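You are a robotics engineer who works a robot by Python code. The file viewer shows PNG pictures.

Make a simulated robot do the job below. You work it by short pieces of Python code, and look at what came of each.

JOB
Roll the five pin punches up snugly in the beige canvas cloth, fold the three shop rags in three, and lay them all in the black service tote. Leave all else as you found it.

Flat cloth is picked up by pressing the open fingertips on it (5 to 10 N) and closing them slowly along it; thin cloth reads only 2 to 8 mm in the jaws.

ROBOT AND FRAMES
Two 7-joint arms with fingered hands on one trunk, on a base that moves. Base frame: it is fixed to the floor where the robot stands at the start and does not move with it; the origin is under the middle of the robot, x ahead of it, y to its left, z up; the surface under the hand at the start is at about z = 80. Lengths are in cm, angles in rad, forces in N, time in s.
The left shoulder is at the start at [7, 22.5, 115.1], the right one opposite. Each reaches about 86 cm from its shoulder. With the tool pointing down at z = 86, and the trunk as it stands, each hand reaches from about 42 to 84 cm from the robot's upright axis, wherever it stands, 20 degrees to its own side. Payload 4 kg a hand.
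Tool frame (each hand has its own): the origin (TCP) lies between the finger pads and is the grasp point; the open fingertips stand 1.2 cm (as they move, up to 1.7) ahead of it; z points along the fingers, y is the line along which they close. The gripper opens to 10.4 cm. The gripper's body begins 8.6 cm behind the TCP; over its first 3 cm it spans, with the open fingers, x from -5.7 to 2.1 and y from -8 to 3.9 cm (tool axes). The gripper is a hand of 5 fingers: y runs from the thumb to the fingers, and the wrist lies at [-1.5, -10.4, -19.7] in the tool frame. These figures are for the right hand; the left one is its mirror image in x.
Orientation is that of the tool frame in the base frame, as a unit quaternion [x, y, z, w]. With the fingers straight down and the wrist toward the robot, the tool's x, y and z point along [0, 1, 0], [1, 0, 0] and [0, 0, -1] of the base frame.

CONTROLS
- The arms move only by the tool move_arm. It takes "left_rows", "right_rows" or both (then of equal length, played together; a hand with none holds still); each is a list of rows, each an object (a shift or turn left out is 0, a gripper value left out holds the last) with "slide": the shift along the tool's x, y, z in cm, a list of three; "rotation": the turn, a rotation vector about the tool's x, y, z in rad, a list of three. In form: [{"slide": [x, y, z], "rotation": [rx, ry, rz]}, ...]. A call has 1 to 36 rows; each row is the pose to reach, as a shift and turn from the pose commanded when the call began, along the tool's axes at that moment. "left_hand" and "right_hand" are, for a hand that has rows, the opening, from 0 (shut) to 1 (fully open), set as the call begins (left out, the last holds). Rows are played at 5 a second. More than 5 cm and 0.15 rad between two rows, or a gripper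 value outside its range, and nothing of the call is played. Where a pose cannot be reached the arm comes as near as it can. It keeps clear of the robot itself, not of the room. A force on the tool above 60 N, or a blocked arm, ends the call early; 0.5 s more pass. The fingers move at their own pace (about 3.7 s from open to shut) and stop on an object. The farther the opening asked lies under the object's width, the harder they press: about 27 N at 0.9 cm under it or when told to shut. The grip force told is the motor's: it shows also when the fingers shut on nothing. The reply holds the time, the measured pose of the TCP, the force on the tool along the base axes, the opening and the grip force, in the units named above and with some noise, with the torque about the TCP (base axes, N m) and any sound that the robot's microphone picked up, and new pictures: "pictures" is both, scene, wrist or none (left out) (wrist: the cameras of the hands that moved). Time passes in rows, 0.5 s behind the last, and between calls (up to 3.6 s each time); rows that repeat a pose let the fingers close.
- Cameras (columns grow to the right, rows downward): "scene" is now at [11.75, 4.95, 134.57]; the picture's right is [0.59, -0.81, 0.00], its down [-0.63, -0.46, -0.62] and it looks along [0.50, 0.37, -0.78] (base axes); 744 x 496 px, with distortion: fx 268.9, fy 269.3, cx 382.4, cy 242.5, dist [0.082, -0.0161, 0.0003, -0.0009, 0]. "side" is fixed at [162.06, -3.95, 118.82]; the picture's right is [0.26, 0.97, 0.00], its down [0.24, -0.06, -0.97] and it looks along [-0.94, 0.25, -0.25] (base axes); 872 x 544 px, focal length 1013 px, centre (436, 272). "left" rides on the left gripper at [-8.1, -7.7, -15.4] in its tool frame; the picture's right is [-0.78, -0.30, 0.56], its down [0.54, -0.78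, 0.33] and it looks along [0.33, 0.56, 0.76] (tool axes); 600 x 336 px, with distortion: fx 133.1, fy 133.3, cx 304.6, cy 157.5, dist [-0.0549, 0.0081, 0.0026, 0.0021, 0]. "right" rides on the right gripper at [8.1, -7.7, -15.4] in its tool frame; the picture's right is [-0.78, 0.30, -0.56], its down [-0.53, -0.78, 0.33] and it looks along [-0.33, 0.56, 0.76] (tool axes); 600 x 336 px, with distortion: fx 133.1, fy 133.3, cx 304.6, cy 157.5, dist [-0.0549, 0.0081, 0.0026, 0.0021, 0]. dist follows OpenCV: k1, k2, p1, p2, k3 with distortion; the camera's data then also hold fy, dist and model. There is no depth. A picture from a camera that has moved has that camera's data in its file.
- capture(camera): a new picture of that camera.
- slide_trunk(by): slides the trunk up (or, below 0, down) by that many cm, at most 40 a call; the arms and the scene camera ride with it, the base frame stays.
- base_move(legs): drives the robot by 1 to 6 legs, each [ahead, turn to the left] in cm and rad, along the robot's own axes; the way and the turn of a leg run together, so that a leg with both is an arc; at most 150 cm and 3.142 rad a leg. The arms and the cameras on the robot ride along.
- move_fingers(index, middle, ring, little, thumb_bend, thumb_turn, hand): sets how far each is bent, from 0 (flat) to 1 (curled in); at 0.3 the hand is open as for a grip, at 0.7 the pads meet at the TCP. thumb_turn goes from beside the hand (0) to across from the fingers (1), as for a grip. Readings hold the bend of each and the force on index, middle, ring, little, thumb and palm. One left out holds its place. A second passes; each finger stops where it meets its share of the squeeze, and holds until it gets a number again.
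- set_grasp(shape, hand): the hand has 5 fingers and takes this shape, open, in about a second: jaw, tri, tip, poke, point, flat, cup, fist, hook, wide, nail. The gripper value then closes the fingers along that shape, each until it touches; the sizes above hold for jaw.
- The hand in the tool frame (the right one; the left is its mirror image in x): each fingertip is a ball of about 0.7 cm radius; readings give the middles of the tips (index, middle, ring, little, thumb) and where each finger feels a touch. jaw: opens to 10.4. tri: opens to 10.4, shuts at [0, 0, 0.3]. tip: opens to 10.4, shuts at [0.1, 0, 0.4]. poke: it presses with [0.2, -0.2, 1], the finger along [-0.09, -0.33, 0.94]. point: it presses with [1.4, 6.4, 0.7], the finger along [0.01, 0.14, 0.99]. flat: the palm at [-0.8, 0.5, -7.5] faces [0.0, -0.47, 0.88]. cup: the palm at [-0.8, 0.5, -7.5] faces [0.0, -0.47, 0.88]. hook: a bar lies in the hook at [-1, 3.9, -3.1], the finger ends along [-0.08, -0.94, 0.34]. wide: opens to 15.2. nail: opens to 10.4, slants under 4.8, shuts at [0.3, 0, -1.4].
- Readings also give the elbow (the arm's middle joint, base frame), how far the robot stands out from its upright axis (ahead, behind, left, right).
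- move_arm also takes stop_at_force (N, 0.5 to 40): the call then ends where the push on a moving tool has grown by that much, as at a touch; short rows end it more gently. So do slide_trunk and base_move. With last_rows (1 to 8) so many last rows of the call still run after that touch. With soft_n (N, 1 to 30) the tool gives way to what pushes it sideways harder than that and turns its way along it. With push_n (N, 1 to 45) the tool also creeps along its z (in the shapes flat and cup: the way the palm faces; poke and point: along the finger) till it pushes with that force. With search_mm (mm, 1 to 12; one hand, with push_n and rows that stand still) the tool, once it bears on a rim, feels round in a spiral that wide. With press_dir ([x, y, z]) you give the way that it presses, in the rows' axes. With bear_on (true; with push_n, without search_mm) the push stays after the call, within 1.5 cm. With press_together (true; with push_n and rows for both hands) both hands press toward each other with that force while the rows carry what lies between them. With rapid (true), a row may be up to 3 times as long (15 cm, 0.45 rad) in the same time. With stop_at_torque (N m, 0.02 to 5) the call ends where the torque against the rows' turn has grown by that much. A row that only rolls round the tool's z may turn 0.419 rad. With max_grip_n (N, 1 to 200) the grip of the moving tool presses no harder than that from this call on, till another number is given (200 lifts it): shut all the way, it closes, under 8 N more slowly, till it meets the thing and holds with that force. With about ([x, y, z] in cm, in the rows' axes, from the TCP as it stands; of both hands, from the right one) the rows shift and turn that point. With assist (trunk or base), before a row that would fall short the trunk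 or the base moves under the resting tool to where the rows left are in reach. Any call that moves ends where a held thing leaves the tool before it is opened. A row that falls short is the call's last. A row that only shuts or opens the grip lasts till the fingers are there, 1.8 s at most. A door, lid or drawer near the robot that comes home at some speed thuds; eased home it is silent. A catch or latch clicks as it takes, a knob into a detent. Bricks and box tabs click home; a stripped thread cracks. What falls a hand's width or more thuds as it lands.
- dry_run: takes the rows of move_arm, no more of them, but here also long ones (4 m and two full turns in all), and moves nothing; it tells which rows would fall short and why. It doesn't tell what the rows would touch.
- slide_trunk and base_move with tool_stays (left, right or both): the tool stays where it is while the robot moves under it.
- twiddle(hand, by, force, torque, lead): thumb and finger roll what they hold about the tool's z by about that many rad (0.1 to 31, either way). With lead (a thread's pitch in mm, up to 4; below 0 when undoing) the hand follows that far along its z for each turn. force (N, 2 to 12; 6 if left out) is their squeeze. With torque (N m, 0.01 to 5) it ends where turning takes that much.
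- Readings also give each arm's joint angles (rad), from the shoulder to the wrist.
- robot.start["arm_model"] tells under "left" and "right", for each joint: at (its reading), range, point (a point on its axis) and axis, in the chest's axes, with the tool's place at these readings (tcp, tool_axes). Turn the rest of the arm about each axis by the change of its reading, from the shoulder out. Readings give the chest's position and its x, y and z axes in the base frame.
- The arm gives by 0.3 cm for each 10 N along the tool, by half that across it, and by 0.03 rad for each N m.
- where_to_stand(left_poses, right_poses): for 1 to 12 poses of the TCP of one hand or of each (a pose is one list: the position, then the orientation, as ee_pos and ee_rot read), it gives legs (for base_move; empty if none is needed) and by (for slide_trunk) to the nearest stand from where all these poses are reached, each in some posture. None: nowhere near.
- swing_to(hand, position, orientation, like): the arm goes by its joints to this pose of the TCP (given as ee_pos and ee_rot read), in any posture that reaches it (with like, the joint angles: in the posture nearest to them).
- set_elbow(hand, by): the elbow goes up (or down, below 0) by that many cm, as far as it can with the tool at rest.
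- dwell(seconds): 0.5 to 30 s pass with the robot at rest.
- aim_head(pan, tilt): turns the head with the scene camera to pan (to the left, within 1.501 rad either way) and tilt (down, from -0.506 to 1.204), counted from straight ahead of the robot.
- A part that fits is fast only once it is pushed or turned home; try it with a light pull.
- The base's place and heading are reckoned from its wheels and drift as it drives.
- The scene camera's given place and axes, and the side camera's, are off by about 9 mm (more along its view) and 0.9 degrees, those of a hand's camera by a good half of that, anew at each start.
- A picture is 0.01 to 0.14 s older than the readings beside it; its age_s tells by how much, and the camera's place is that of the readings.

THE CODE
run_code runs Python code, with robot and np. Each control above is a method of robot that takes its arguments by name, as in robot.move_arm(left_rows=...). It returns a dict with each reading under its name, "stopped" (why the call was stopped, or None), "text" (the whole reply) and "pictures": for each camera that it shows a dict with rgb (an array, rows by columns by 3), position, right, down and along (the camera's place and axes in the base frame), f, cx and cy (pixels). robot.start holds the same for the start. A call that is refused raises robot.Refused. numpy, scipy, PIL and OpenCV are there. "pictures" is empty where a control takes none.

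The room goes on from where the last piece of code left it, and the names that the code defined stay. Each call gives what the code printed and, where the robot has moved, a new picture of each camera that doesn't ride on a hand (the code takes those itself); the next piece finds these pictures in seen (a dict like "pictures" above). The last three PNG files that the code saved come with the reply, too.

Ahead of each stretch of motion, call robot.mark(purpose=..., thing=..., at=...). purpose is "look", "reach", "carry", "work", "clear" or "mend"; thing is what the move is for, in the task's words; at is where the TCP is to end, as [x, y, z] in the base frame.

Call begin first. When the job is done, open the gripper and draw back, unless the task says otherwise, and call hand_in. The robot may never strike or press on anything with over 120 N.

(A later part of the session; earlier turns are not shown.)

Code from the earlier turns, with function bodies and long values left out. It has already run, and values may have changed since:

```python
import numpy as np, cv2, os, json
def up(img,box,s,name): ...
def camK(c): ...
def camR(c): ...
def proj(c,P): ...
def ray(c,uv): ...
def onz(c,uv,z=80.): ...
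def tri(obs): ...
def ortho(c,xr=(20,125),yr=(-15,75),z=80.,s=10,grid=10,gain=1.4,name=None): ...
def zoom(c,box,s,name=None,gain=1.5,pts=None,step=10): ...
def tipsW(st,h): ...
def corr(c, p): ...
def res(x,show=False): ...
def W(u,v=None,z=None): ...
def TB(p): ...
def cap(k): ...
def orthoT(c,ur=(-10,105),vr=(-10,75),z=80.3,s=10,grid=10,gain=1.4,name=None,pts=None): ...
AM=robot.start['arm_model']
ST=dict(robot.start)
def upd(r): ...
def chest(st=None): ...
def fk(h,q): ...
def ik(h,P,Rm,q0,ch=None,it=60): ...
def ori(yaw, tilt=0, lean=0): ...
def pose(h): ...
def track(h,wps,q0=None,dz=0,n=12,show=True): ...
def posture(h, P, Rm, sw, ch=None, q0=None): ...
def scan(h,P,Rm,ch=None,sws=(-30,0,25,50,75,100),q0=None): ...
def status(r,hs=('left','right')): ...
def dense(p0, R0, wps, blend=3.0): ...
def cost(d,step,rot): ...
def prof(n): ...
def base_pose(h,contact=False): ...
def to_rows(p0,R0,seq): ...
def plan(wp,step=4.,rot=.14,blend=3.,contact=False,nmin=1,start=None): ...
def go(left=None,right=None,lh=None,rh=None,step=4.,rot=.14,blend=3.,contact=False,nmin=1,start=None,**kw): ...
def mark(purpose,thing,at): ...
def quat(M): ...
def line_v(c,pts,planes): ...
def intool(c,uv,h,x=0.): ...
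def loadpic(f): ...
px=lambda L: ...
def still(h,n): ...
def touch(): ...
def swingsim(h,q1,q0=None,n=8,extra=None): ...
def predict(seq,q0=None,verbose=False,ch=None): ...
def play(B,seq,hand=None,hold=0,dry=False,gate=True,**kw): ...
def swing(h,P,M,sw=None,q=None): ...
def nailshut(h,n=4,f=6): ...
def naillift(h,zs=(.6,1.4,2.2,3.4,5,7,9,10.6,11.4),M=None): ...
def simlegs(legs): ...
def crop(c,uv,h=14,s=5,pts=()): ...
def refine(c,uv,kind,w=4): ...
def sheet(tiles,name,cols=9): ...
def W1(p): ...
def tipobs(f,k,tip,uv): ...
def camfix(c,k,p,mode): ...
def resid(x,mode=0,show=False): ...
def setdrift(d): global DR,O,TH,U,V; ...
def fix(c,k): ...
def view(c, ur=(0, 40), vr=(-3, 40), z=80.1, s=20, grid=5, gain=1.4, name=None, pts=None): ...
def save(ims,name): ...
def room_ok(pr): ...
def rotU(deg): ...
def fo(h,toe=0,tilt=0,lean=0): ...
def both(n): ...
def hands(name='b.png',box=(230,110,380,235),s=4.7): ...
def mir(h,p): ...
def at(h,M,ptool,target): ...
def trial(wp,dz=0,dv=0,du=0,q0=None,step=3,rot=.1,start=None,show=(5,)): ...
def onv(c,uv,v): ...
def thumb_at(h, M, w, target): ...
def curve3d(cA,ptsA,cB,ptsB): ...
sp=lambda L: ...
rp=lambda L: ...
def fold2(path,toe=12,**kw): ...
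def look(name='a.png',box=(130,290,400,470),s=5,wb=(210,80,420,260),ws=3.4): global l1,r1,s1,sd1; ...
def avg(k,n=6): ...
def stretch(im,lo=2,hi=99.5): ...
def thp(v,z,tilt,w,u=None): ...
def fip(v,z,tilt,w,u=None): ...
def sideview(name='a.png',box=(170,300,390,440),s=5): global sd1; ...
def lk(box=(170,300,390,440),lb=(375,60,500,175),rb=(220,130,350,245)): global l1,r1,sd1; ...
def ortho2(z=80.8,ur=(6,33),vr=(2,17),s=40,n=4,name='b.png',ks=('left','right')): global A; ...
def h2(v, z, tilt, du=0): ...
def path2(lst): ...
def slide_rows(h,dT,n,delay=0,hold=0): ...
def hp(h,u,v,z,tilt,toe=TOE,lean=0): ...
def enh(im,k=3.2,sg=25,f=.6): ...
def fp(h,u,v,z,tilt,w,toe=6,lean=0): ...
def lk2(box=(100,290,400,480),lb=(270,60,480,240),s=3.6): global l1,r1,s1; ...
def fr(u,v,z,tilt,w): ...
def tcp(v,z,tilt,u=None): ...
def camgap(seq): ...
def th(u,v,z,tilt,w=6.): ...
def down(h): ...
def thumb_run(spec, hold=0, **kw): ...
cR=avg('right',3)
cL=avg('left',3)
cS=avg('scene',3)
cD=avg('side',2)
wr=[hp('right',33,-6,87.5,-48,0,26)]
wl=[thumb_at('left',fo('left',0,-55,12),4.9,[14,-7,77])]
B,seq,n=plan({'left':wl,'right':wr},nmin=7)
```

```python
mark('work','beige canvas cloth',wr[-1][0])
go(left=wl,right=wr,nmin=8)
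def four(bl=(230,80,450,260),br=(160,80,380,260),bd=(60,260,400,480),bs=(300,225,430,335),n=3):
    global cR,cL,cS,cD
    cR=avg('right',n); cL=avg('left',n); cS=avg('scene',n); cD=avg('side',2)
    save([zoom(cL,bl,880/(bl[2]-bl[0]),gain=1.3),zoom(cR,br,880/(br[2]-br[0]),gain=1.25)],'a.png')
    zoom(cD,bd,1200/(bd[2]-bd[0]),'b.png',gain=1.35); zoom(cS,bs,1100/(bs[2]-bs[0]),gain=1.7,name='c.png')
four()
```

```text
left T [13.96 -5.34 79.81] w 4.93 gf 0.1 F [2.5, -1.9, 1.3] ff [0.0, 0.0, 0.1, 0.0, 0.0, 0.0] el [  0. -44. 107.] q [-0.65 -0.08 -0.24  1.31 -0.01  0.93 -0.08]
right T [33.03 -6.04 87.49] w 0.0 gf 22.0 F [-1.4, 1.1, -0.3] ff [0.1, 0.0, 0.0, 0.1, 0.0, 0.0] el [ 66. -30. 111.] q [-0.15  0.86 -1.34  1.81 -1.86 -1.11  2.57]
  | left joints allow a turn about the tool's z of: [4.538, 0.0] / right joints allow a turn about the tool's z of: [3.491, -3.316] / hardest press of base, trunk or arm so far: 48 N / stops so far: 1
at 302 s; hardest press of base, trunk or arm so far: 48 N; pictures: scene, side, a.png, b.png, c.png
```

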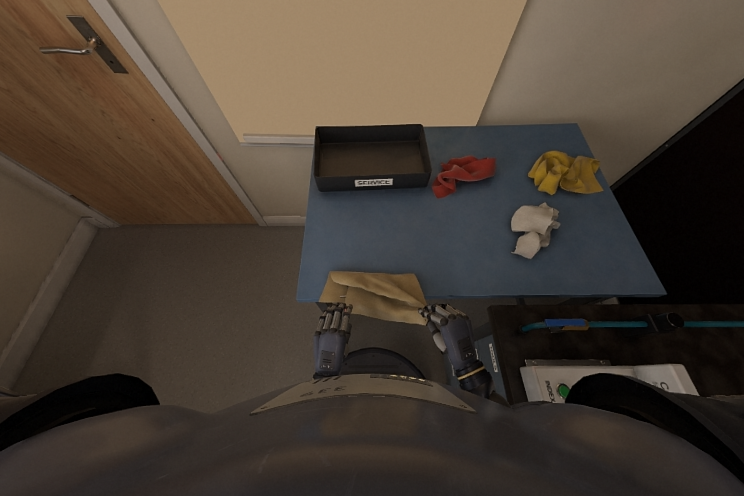

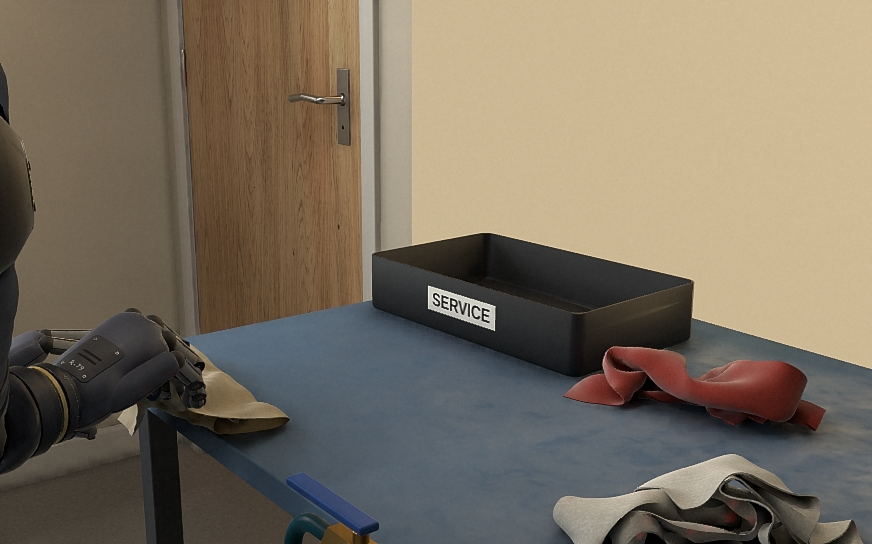

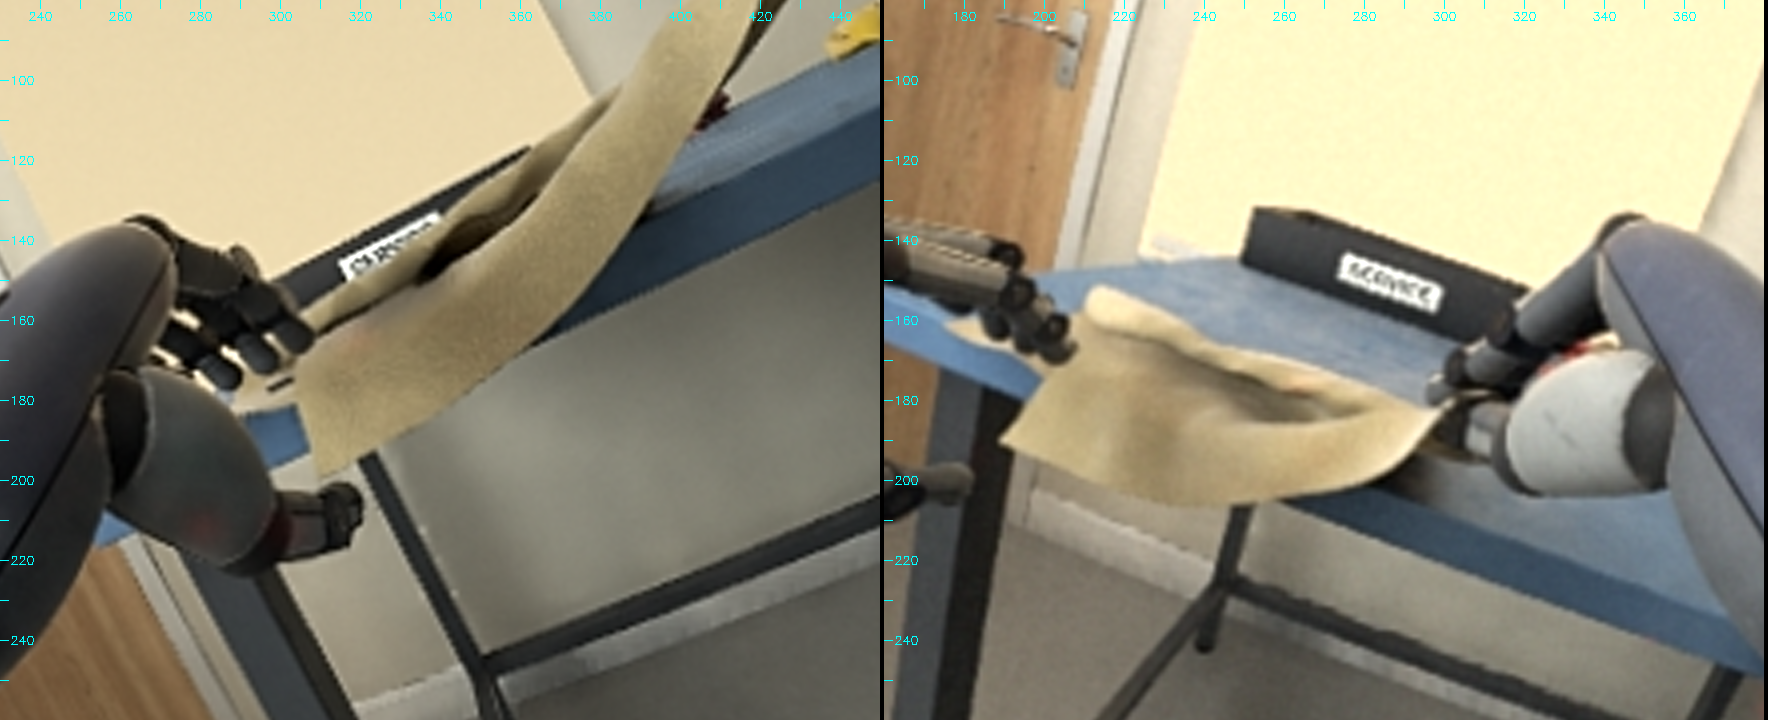

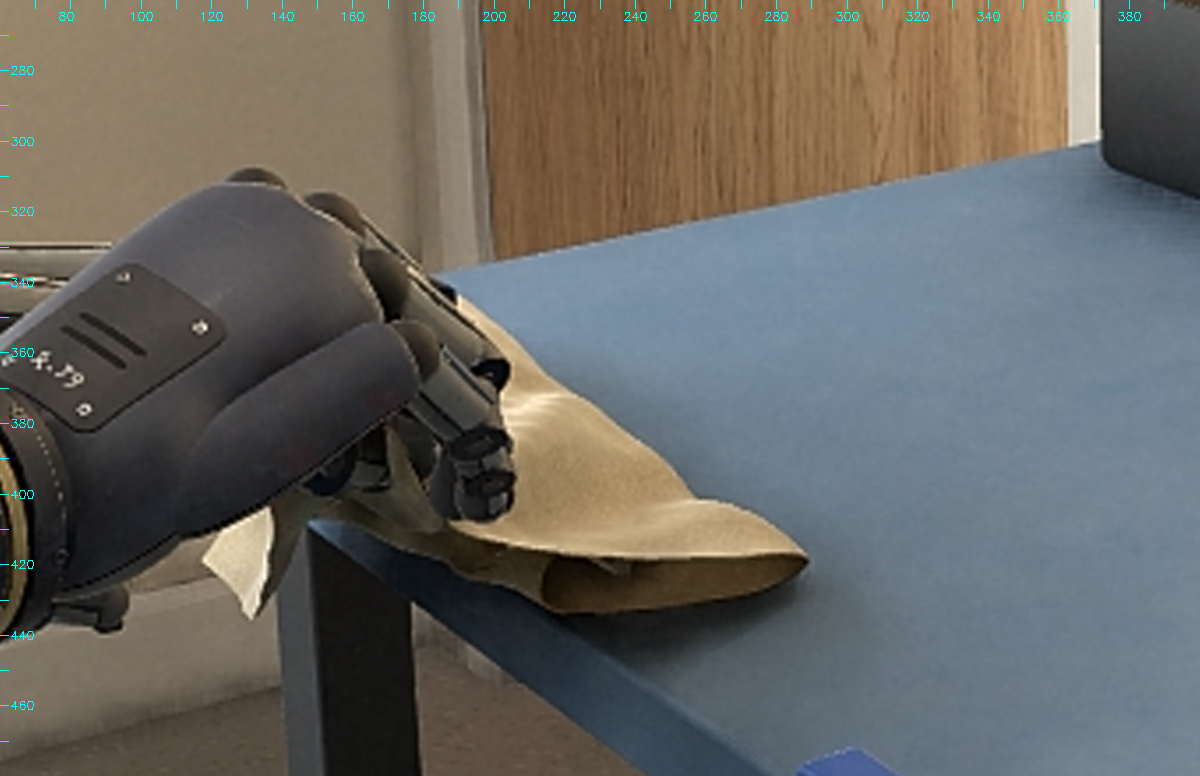

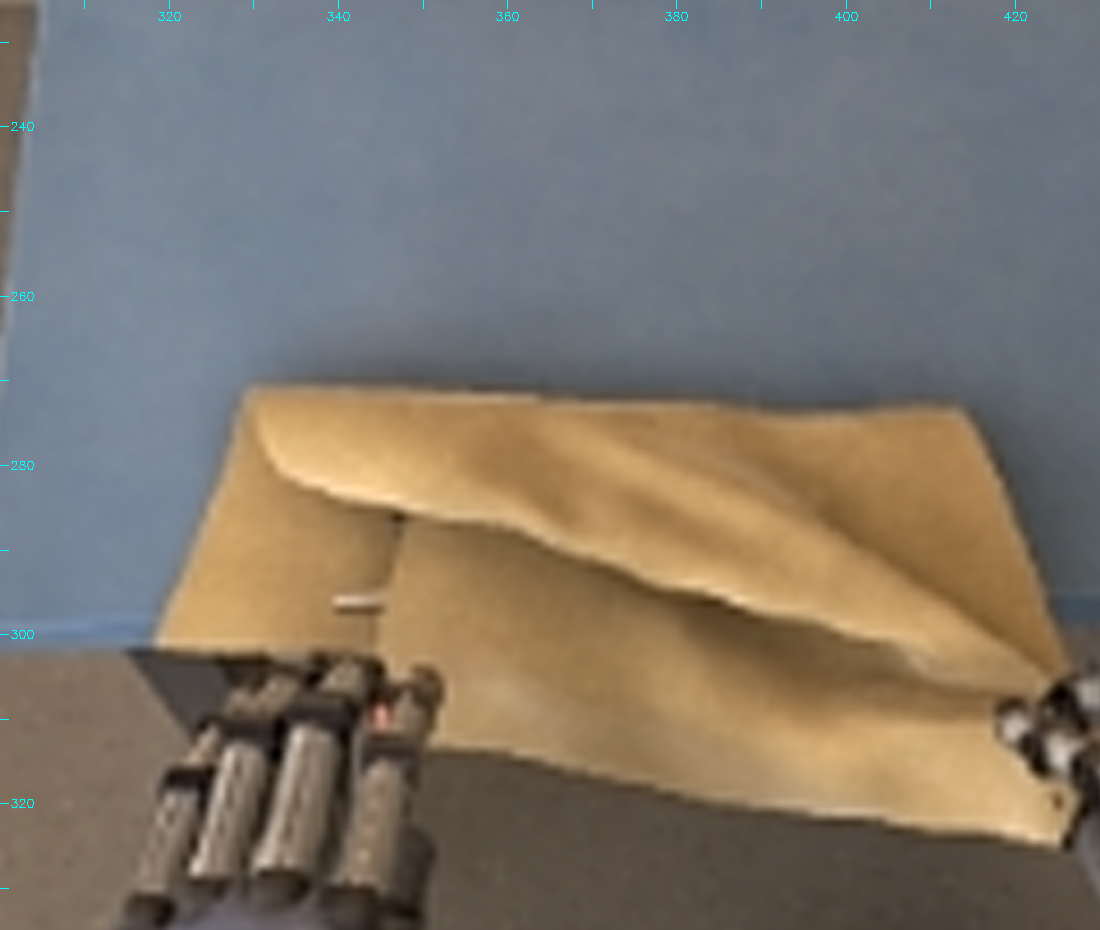

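```python
p,e=tri([(cL,(309.3,199.3)),(cR,(189,190))]); print('A',TB(p).round(2),e)
print('pin',TB(onz(cS,[(339.5,296.2),(345,296.2)],80.55)).round(2))
p,e=tri([(cL,(297,176.5)),(cS,(339.5,296.2))]); print('pin',TB(p).round(2),e)
# edge points: intersect L rays with scene-edge plane
for uv in [(352,313.6),(360,314.6),(370,316.6)]:
    for z in (77.5,78,78.5,79):
        q=onz(cS,[uv],z); print(uv,z,TB(q)[0].round(1),proj(cL,q).round(0),proj(cR,q).round(0))
```

```text
A [12.63 -2.65 76.77] [0.16, 0.16]
pin [[11.61  0.38 80.55]
 [13.09  0.34 80.55]]
pin [11.64  0.3  80.82] [0.0, 0.0]
(352, 313.6) 77.5 [14.9 -3.7 77.5] [[320. 192.]] [[195. 192.]]
(352, 313.6) 78 [14.9 -3.8 78. ] [[319. 190.]] [[195. 190.]]
(352, 313.6) 78.5 [15.  -3.9 78.5] [[318. 187.]] [[195. 188.]]
(352, 313.6) 79 [15. -4. 79.] [[316. 184.]] [[195. 186.]]
(360, 314.6) 77.5 [17.1 -4.  77.5] [[333. 187.]] [[204. 197.]]
(360, 314.6) 78 [17.1 -4.1 78. ] [[332. 184.]] [[204. 195.]]
(360, 314.6) 78.5 [17.1 -4.2 78.5] [[331. 181.]] [[204. 193.]]
(360, 314.6) 79 [17.1 -4.3 79. ] [[329. 178.]] [[204. 191.]]
(370, 316.6) 77.5 [19.8 -4.6 77.5] [[351. 180.]] [[214. 204.]]
(370, 316.6) 78 [19.8 -4.7 78. ] [[350. 177.]] [[215. 202.]]
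(370, 316.6) 78.5 [19.8 -4.8 78.5] [[348. 174.]] [[215. 200.]]
(370, 316.6) 79 [19.8 -4.9 79. ] [[347. 171.]] [[215. 198.]]
at 302 s; hardest press of base, trunk or arm so far: 48 N; pictures: none, as the robot has not moved
```

```python
M=fo('left',0,-58,14); w=7.4
wl=[thumb_at('left',M,w,[14.6,-5.5,75.7]),thumb_at('left',M,w,[14.8,-1.9,75.7])]
print(TB(wl[-1][0]+M@mir('left',[0.6,w/2+.75,.4])).round(1),TB(wl[-1][0]+M@mir('left',[-2.8,w/2+.8,0])).round(1))
print(np.linalg.norm((wl[-1][0]+M@[-8.1,-7.7,-15.4])-np.array(cR['position'])))
mark('reach','beige canvas cloth',wl[-1][0])
go(left=wl,blend=1.5,lh=w/10.4,nmin=6,max_grip_n=22)
print(TB(tipsW(ST,'left')).round(1))
four(bl=(250,120,380,240),br=(150,130,300,250))
```

```text
[15.4  2.8 83.3] [12.   3.2 83.1]
19.134612937941284
left T [14.75  0.17 79.53] w 7.37 gf 0.0 F [2.3, -2.5, -0.4] ff [0.0, 0.0, 0.0, 0.0, 0.1, 0.0] el [ -2. -39. 104.] q [-0.48 -0.02 -0.34  1.23  0.14  0.92 -0.13]
  | left joints allow a turn about the tool's z of: [4.887, -0.349] / hardest press of base, trunk or arm so far: 48 N / stops so far: 1
[[15.3  2.8 83.2]
 [13.8  3.2 82.9]
 [12.   3.2 82.9]
 [10.4  2.4 83.6]
 [14.8 -2.  75.6]]
at 304 s; hardest press of base, trunk or arm so far: 48 N; pictures: scene, side, a.png, b.png, c.png
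```

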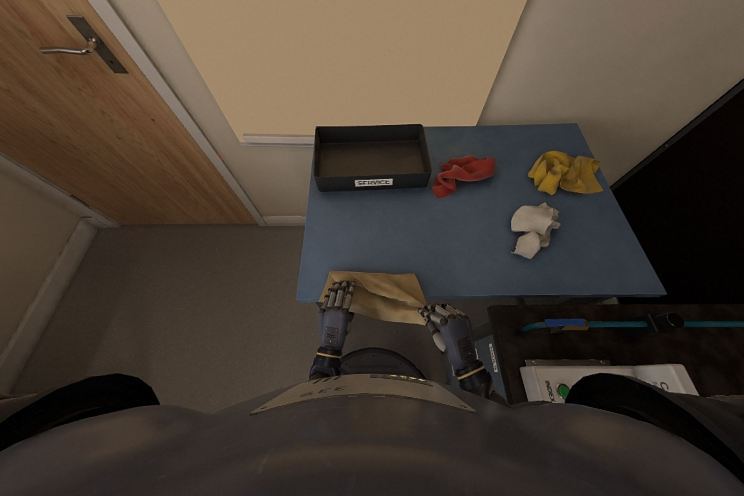

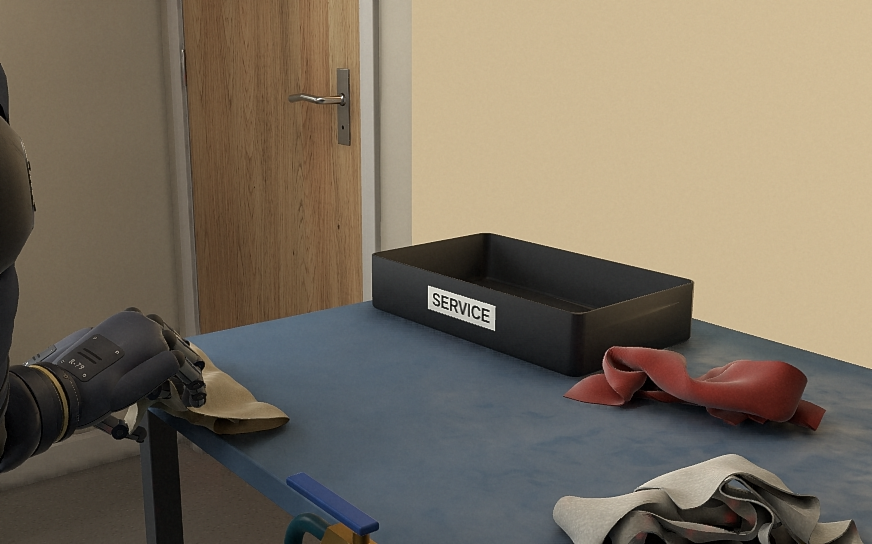

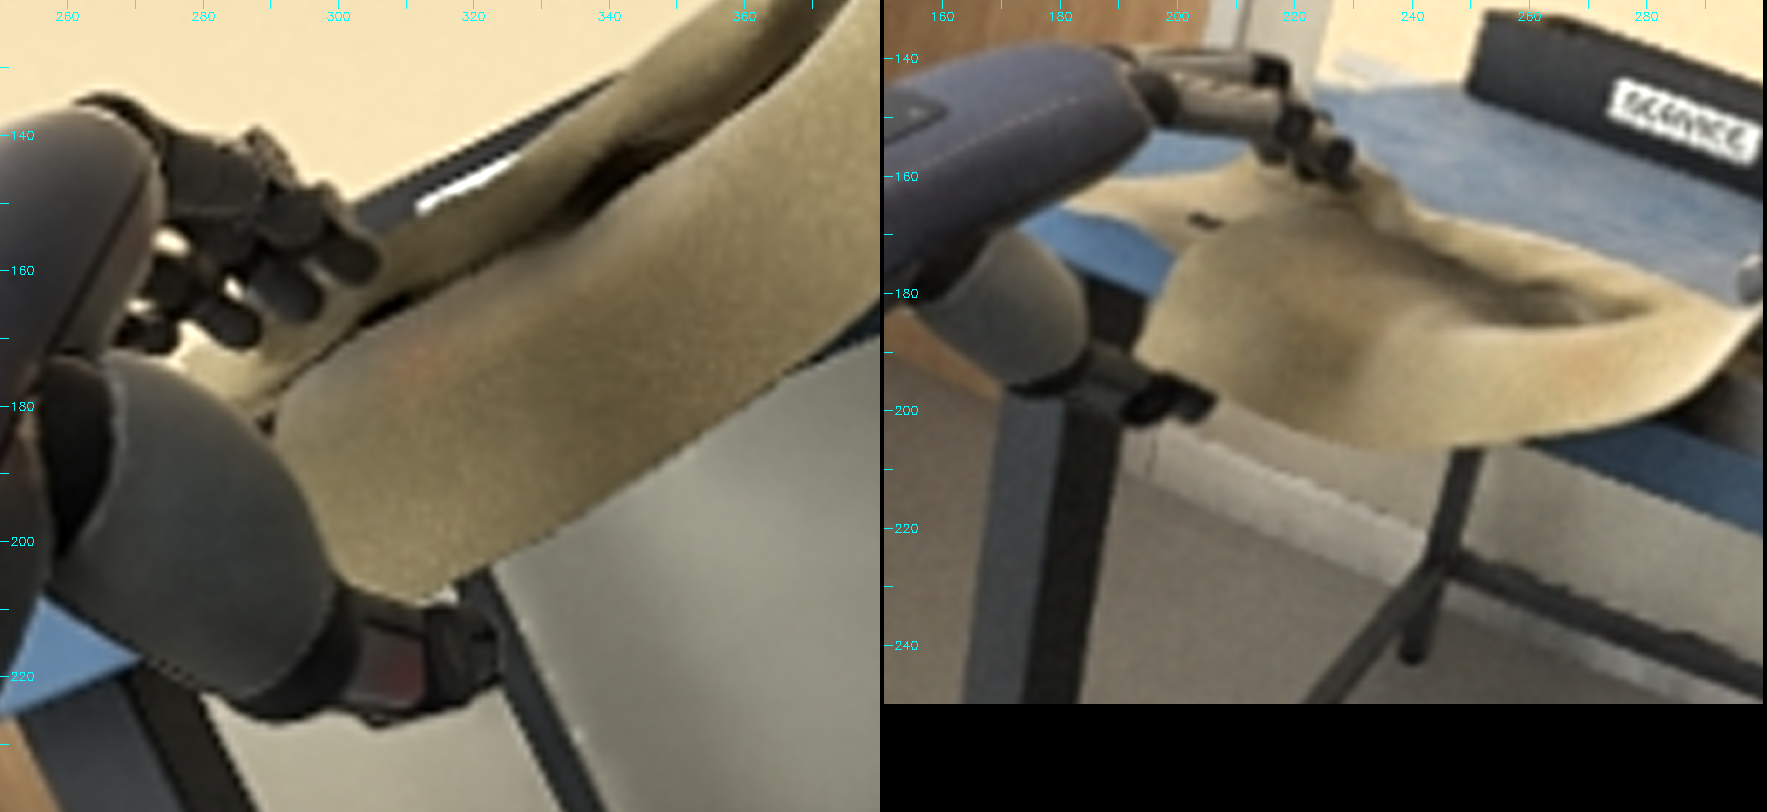

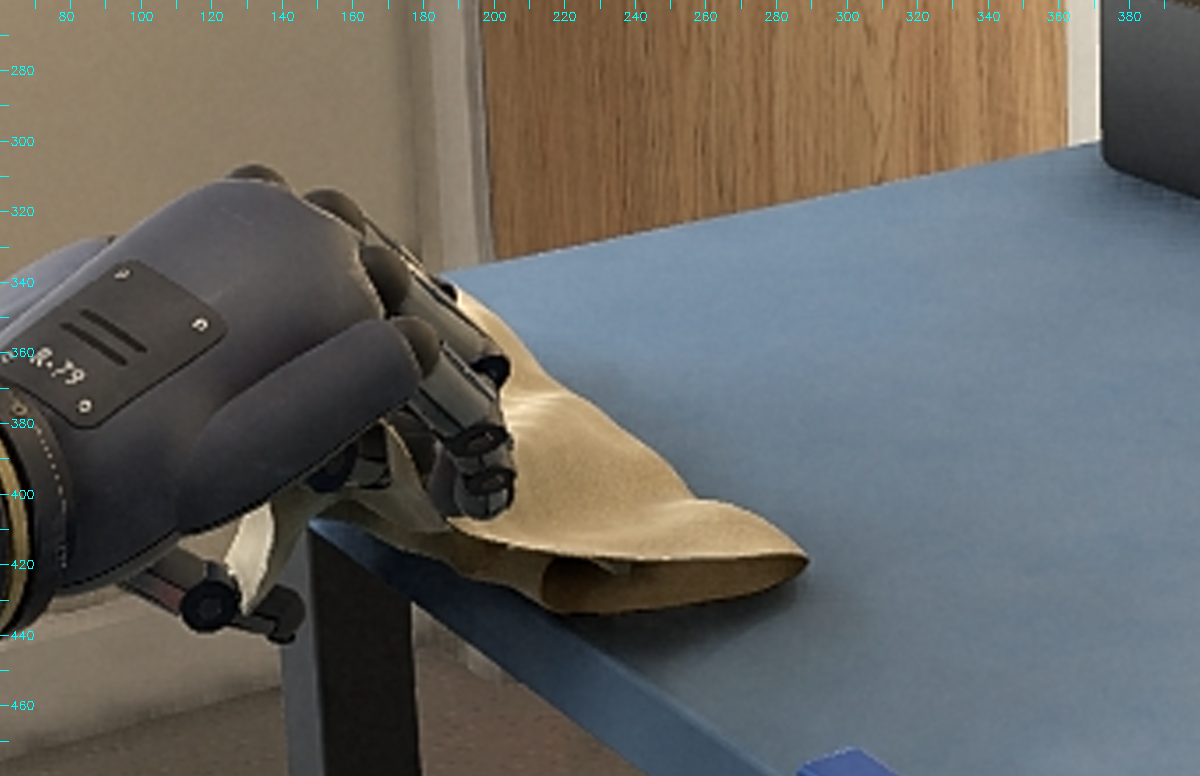

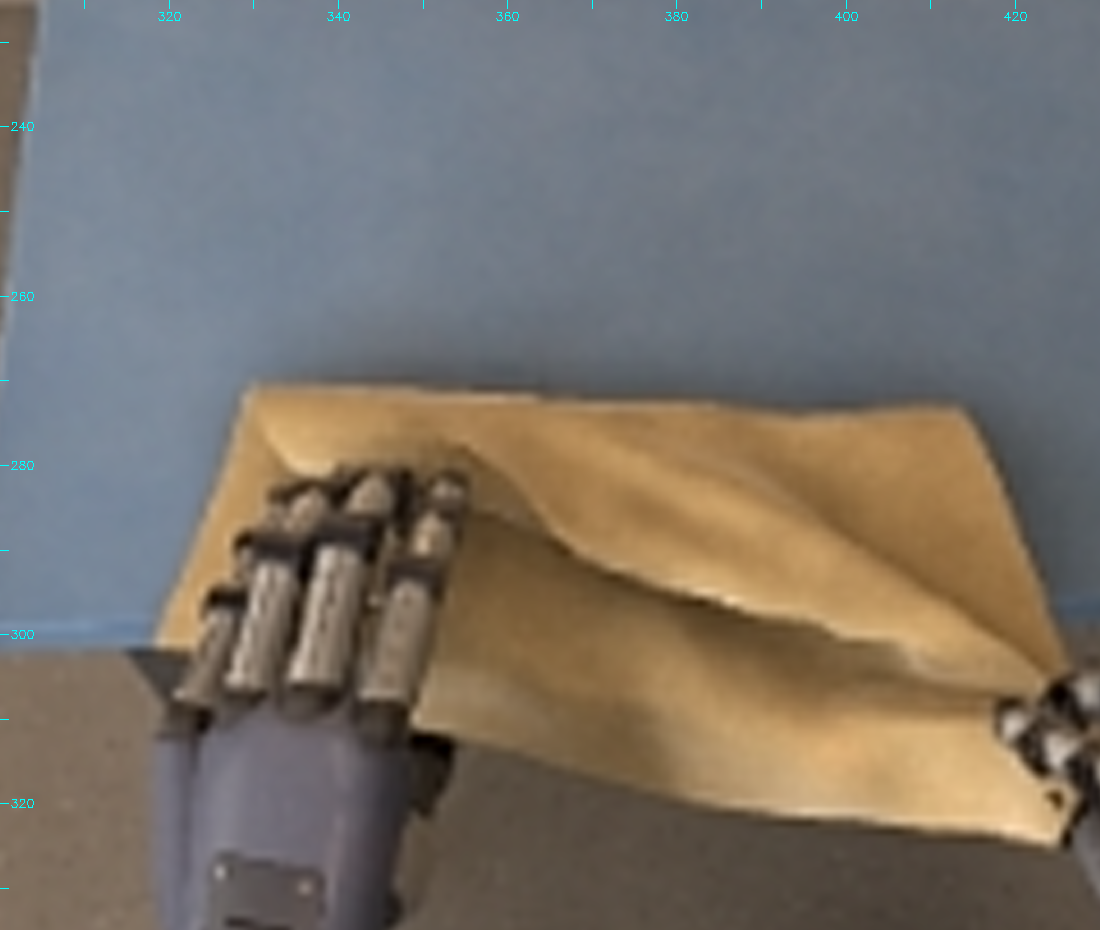

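```python
M=fo('left',0,-60,14)
mark('reach','beige canvas cloth',W([14.8,-2.4,82.4]))
thumb_run({'left':(M,0,[(.4,14.7,-2.6,76.7),(.8,14.6,-3.2,78.2),(1.2,14.6,-3.2,79.8),(1.8,14.7,-2.7,81.0),(2.6,14.8,-2.6,81.7)])},hold=2)
print(TB(tipsW(ST,'left')).round(1))
four(bl=(250,120,380,240),br=(150,130,300,250))
```

```text
left T [14.72 -2.48 82.51] w 0.0 gf 22.0 F [2.2, -2.3, 1.0] ff [0.0, 0.0, 0.0, 0.0, 0.0, 0.1] el [ -2. -42. 106.] q [-0.59  0.   -0.35  1.35  0.12  0.94 -0.16]
  | left joints allow a turn about the tool's z of: [4.538, -0.349] / hardest press of base, trunk or arm so far: 48 N / stops so far: 1
[[15.4 -2.1 82.6]
 [13.7 -2.  82. ]
 [11.9 -1.9 82.2]
 [10.3 -2.5 82.7]
 [14.7 -2.6 81.6]]
at 307 s; hardest press of base, trunk or arm so far: 48 N; pictures: scene, side, a.png, b.png, c.png
```

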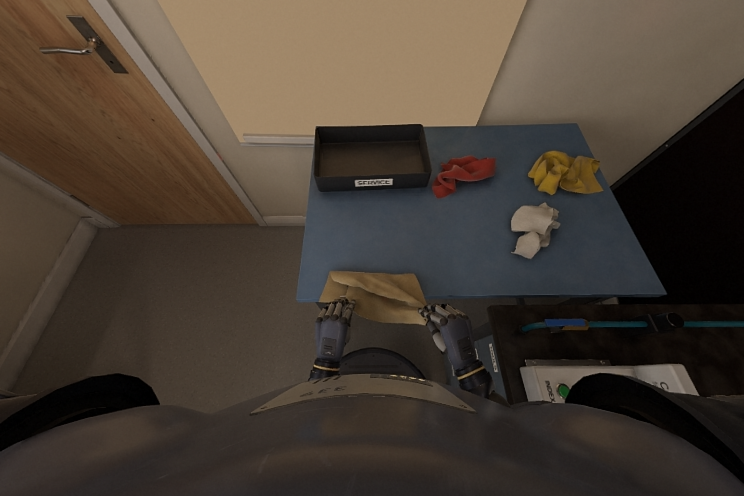

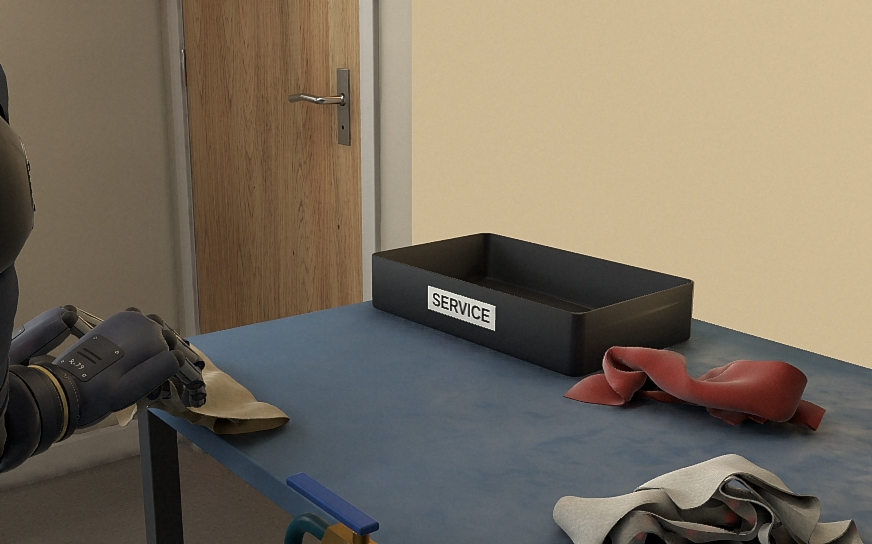

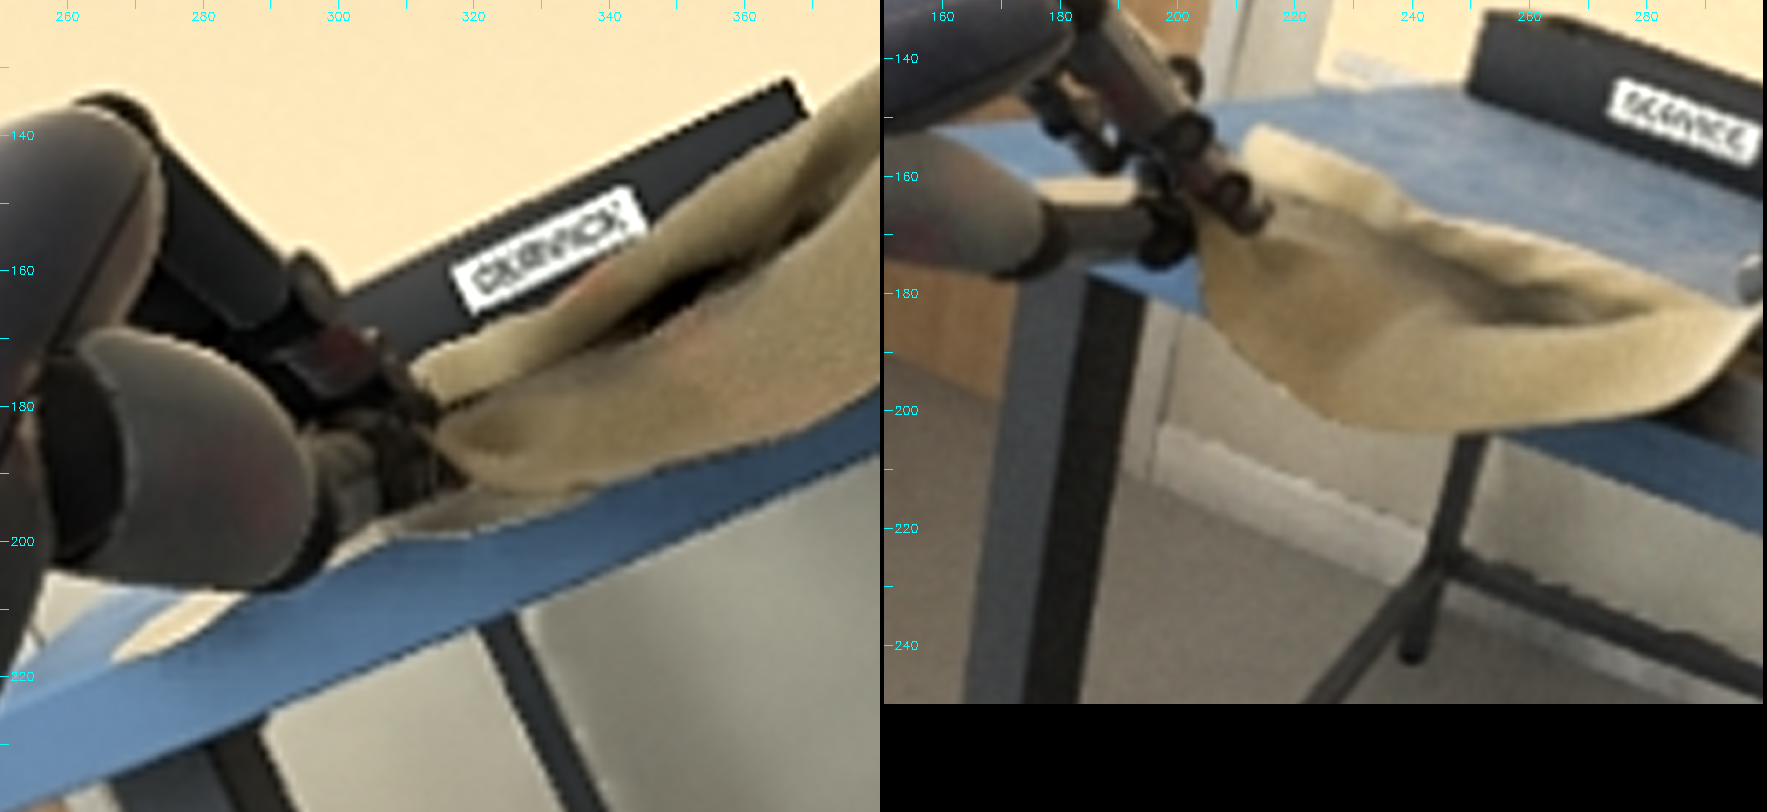

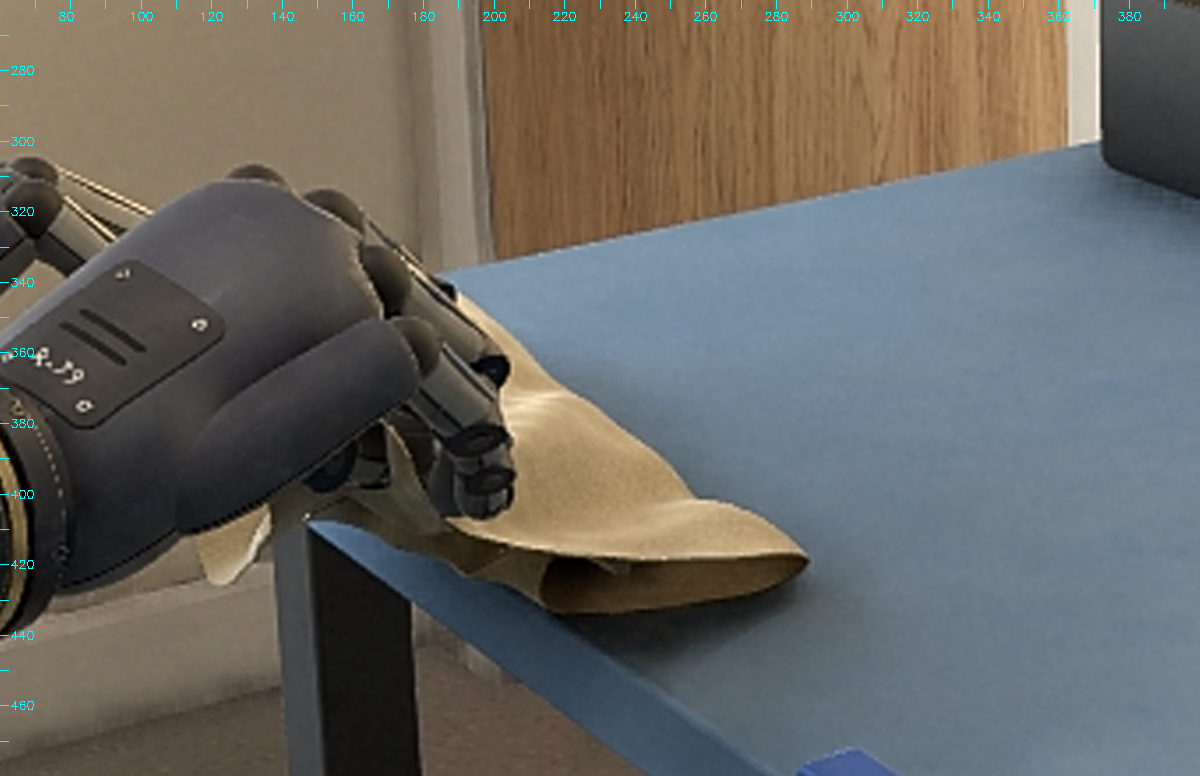

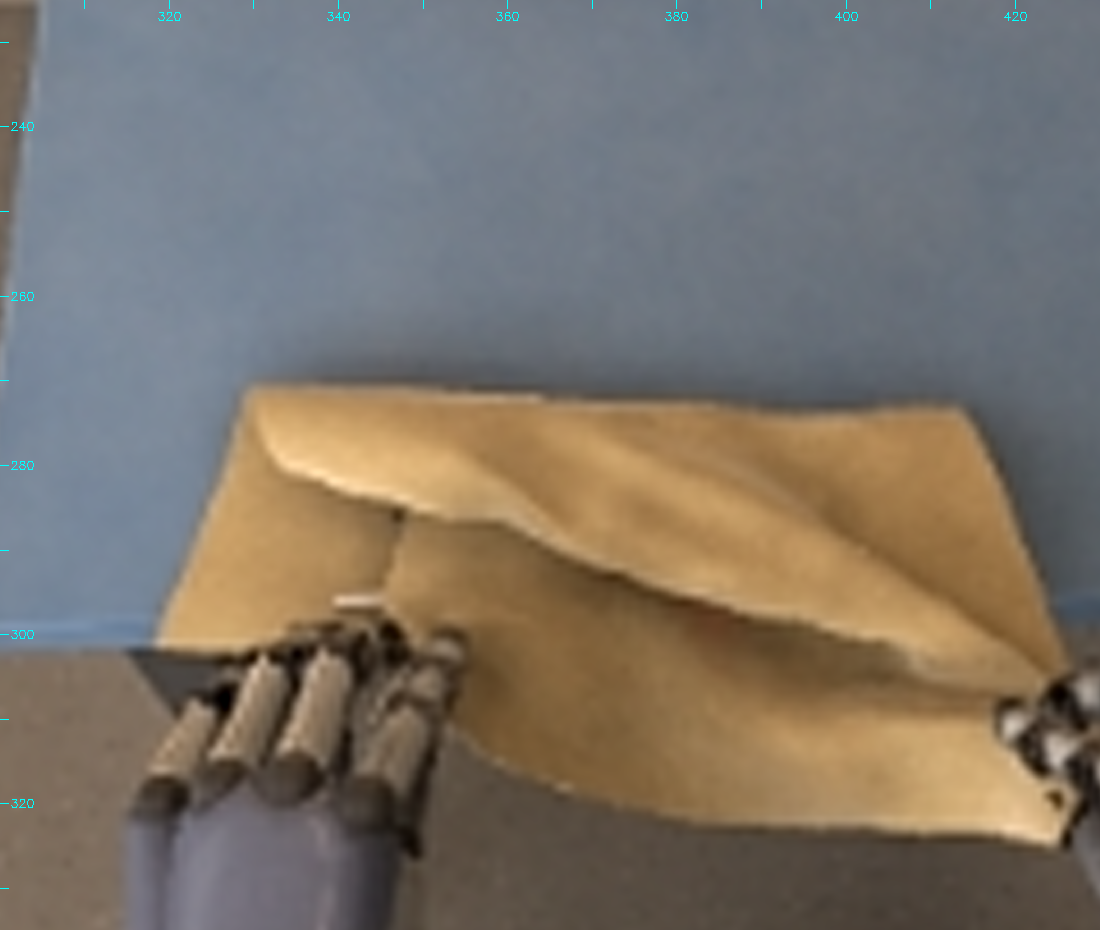

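```python
wl=[hp('left',13,-1,90,-45,0,18),hp('left',12.3,5,96,-28,0,20),hp('left',12.5,13,96.5,-14,0,20)]
wr=[hp('right',33,-2,91.5,-40,0,24),hp('right',32.6,4,95,-27,0,22),hp('right',32.6,11,94.5,-14,0,20)]
B,seq,n=plan({'left':wl,'right':wr},step=3.); print(n,camgap(seq).round(0)); print([round(np.linalg.norm(a[0]-b[0]),1) for a,b in zip(seq['left'],seq['right'])])
mark('work','beige canvas cloth',wr[-1][0])
go(left=wl,right=wr,step=3.)
four(bl=(230,80,480,336),br=(130,80,380,336),bd=(60,200,420,480),bs=(280,190,450,335))
```

```text
10 [16. 16. 16. 16. 16. 16. 16. 16. 16. 16.]
[np.float64(19.4), np.float64(19.6), np.float64(19.9), np.float64(20.1), np.float64(20.2), np.float64(20.3), np.float64(20.3), np.float64(20.3), np.float64(20.3), np.float64(20.3)]
left T [12.5  13.02 96.51] w 0.0 gf 21.8 F [0.0, -0.6, 2.2] ff [0.0, 0.1, 0.0, 0.1, 0.0, 0.0] el [ -4. -30. 101.] q [-0.18  0.07 -0.26  2.16  0.05 -1.01  0.39]
right T [32.56 10.98 94.54] w 0.0 gf 22.3 F [-2.4, -1.8, 0.2] ff [0.1, 0.1, 0.0, 0.0, 0.0, 0.0] el [ 68. -18. 115.] q [ 0.42  0.91 -1.18  2.15 -0.13 -0.87  1.57]
  | left joints allow a turn about the tool's z of: [5.411, -0.175] / right joints allow a turn about the tool's z of: [1.92, -5.585] / hardest press of base, trunk or arm so far: 48 N / stops so far: 1
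at 310 s; hardest press of base, trunk or arm so far: 48 N; pictures: scene, side, a.png, b.png, c.png
```

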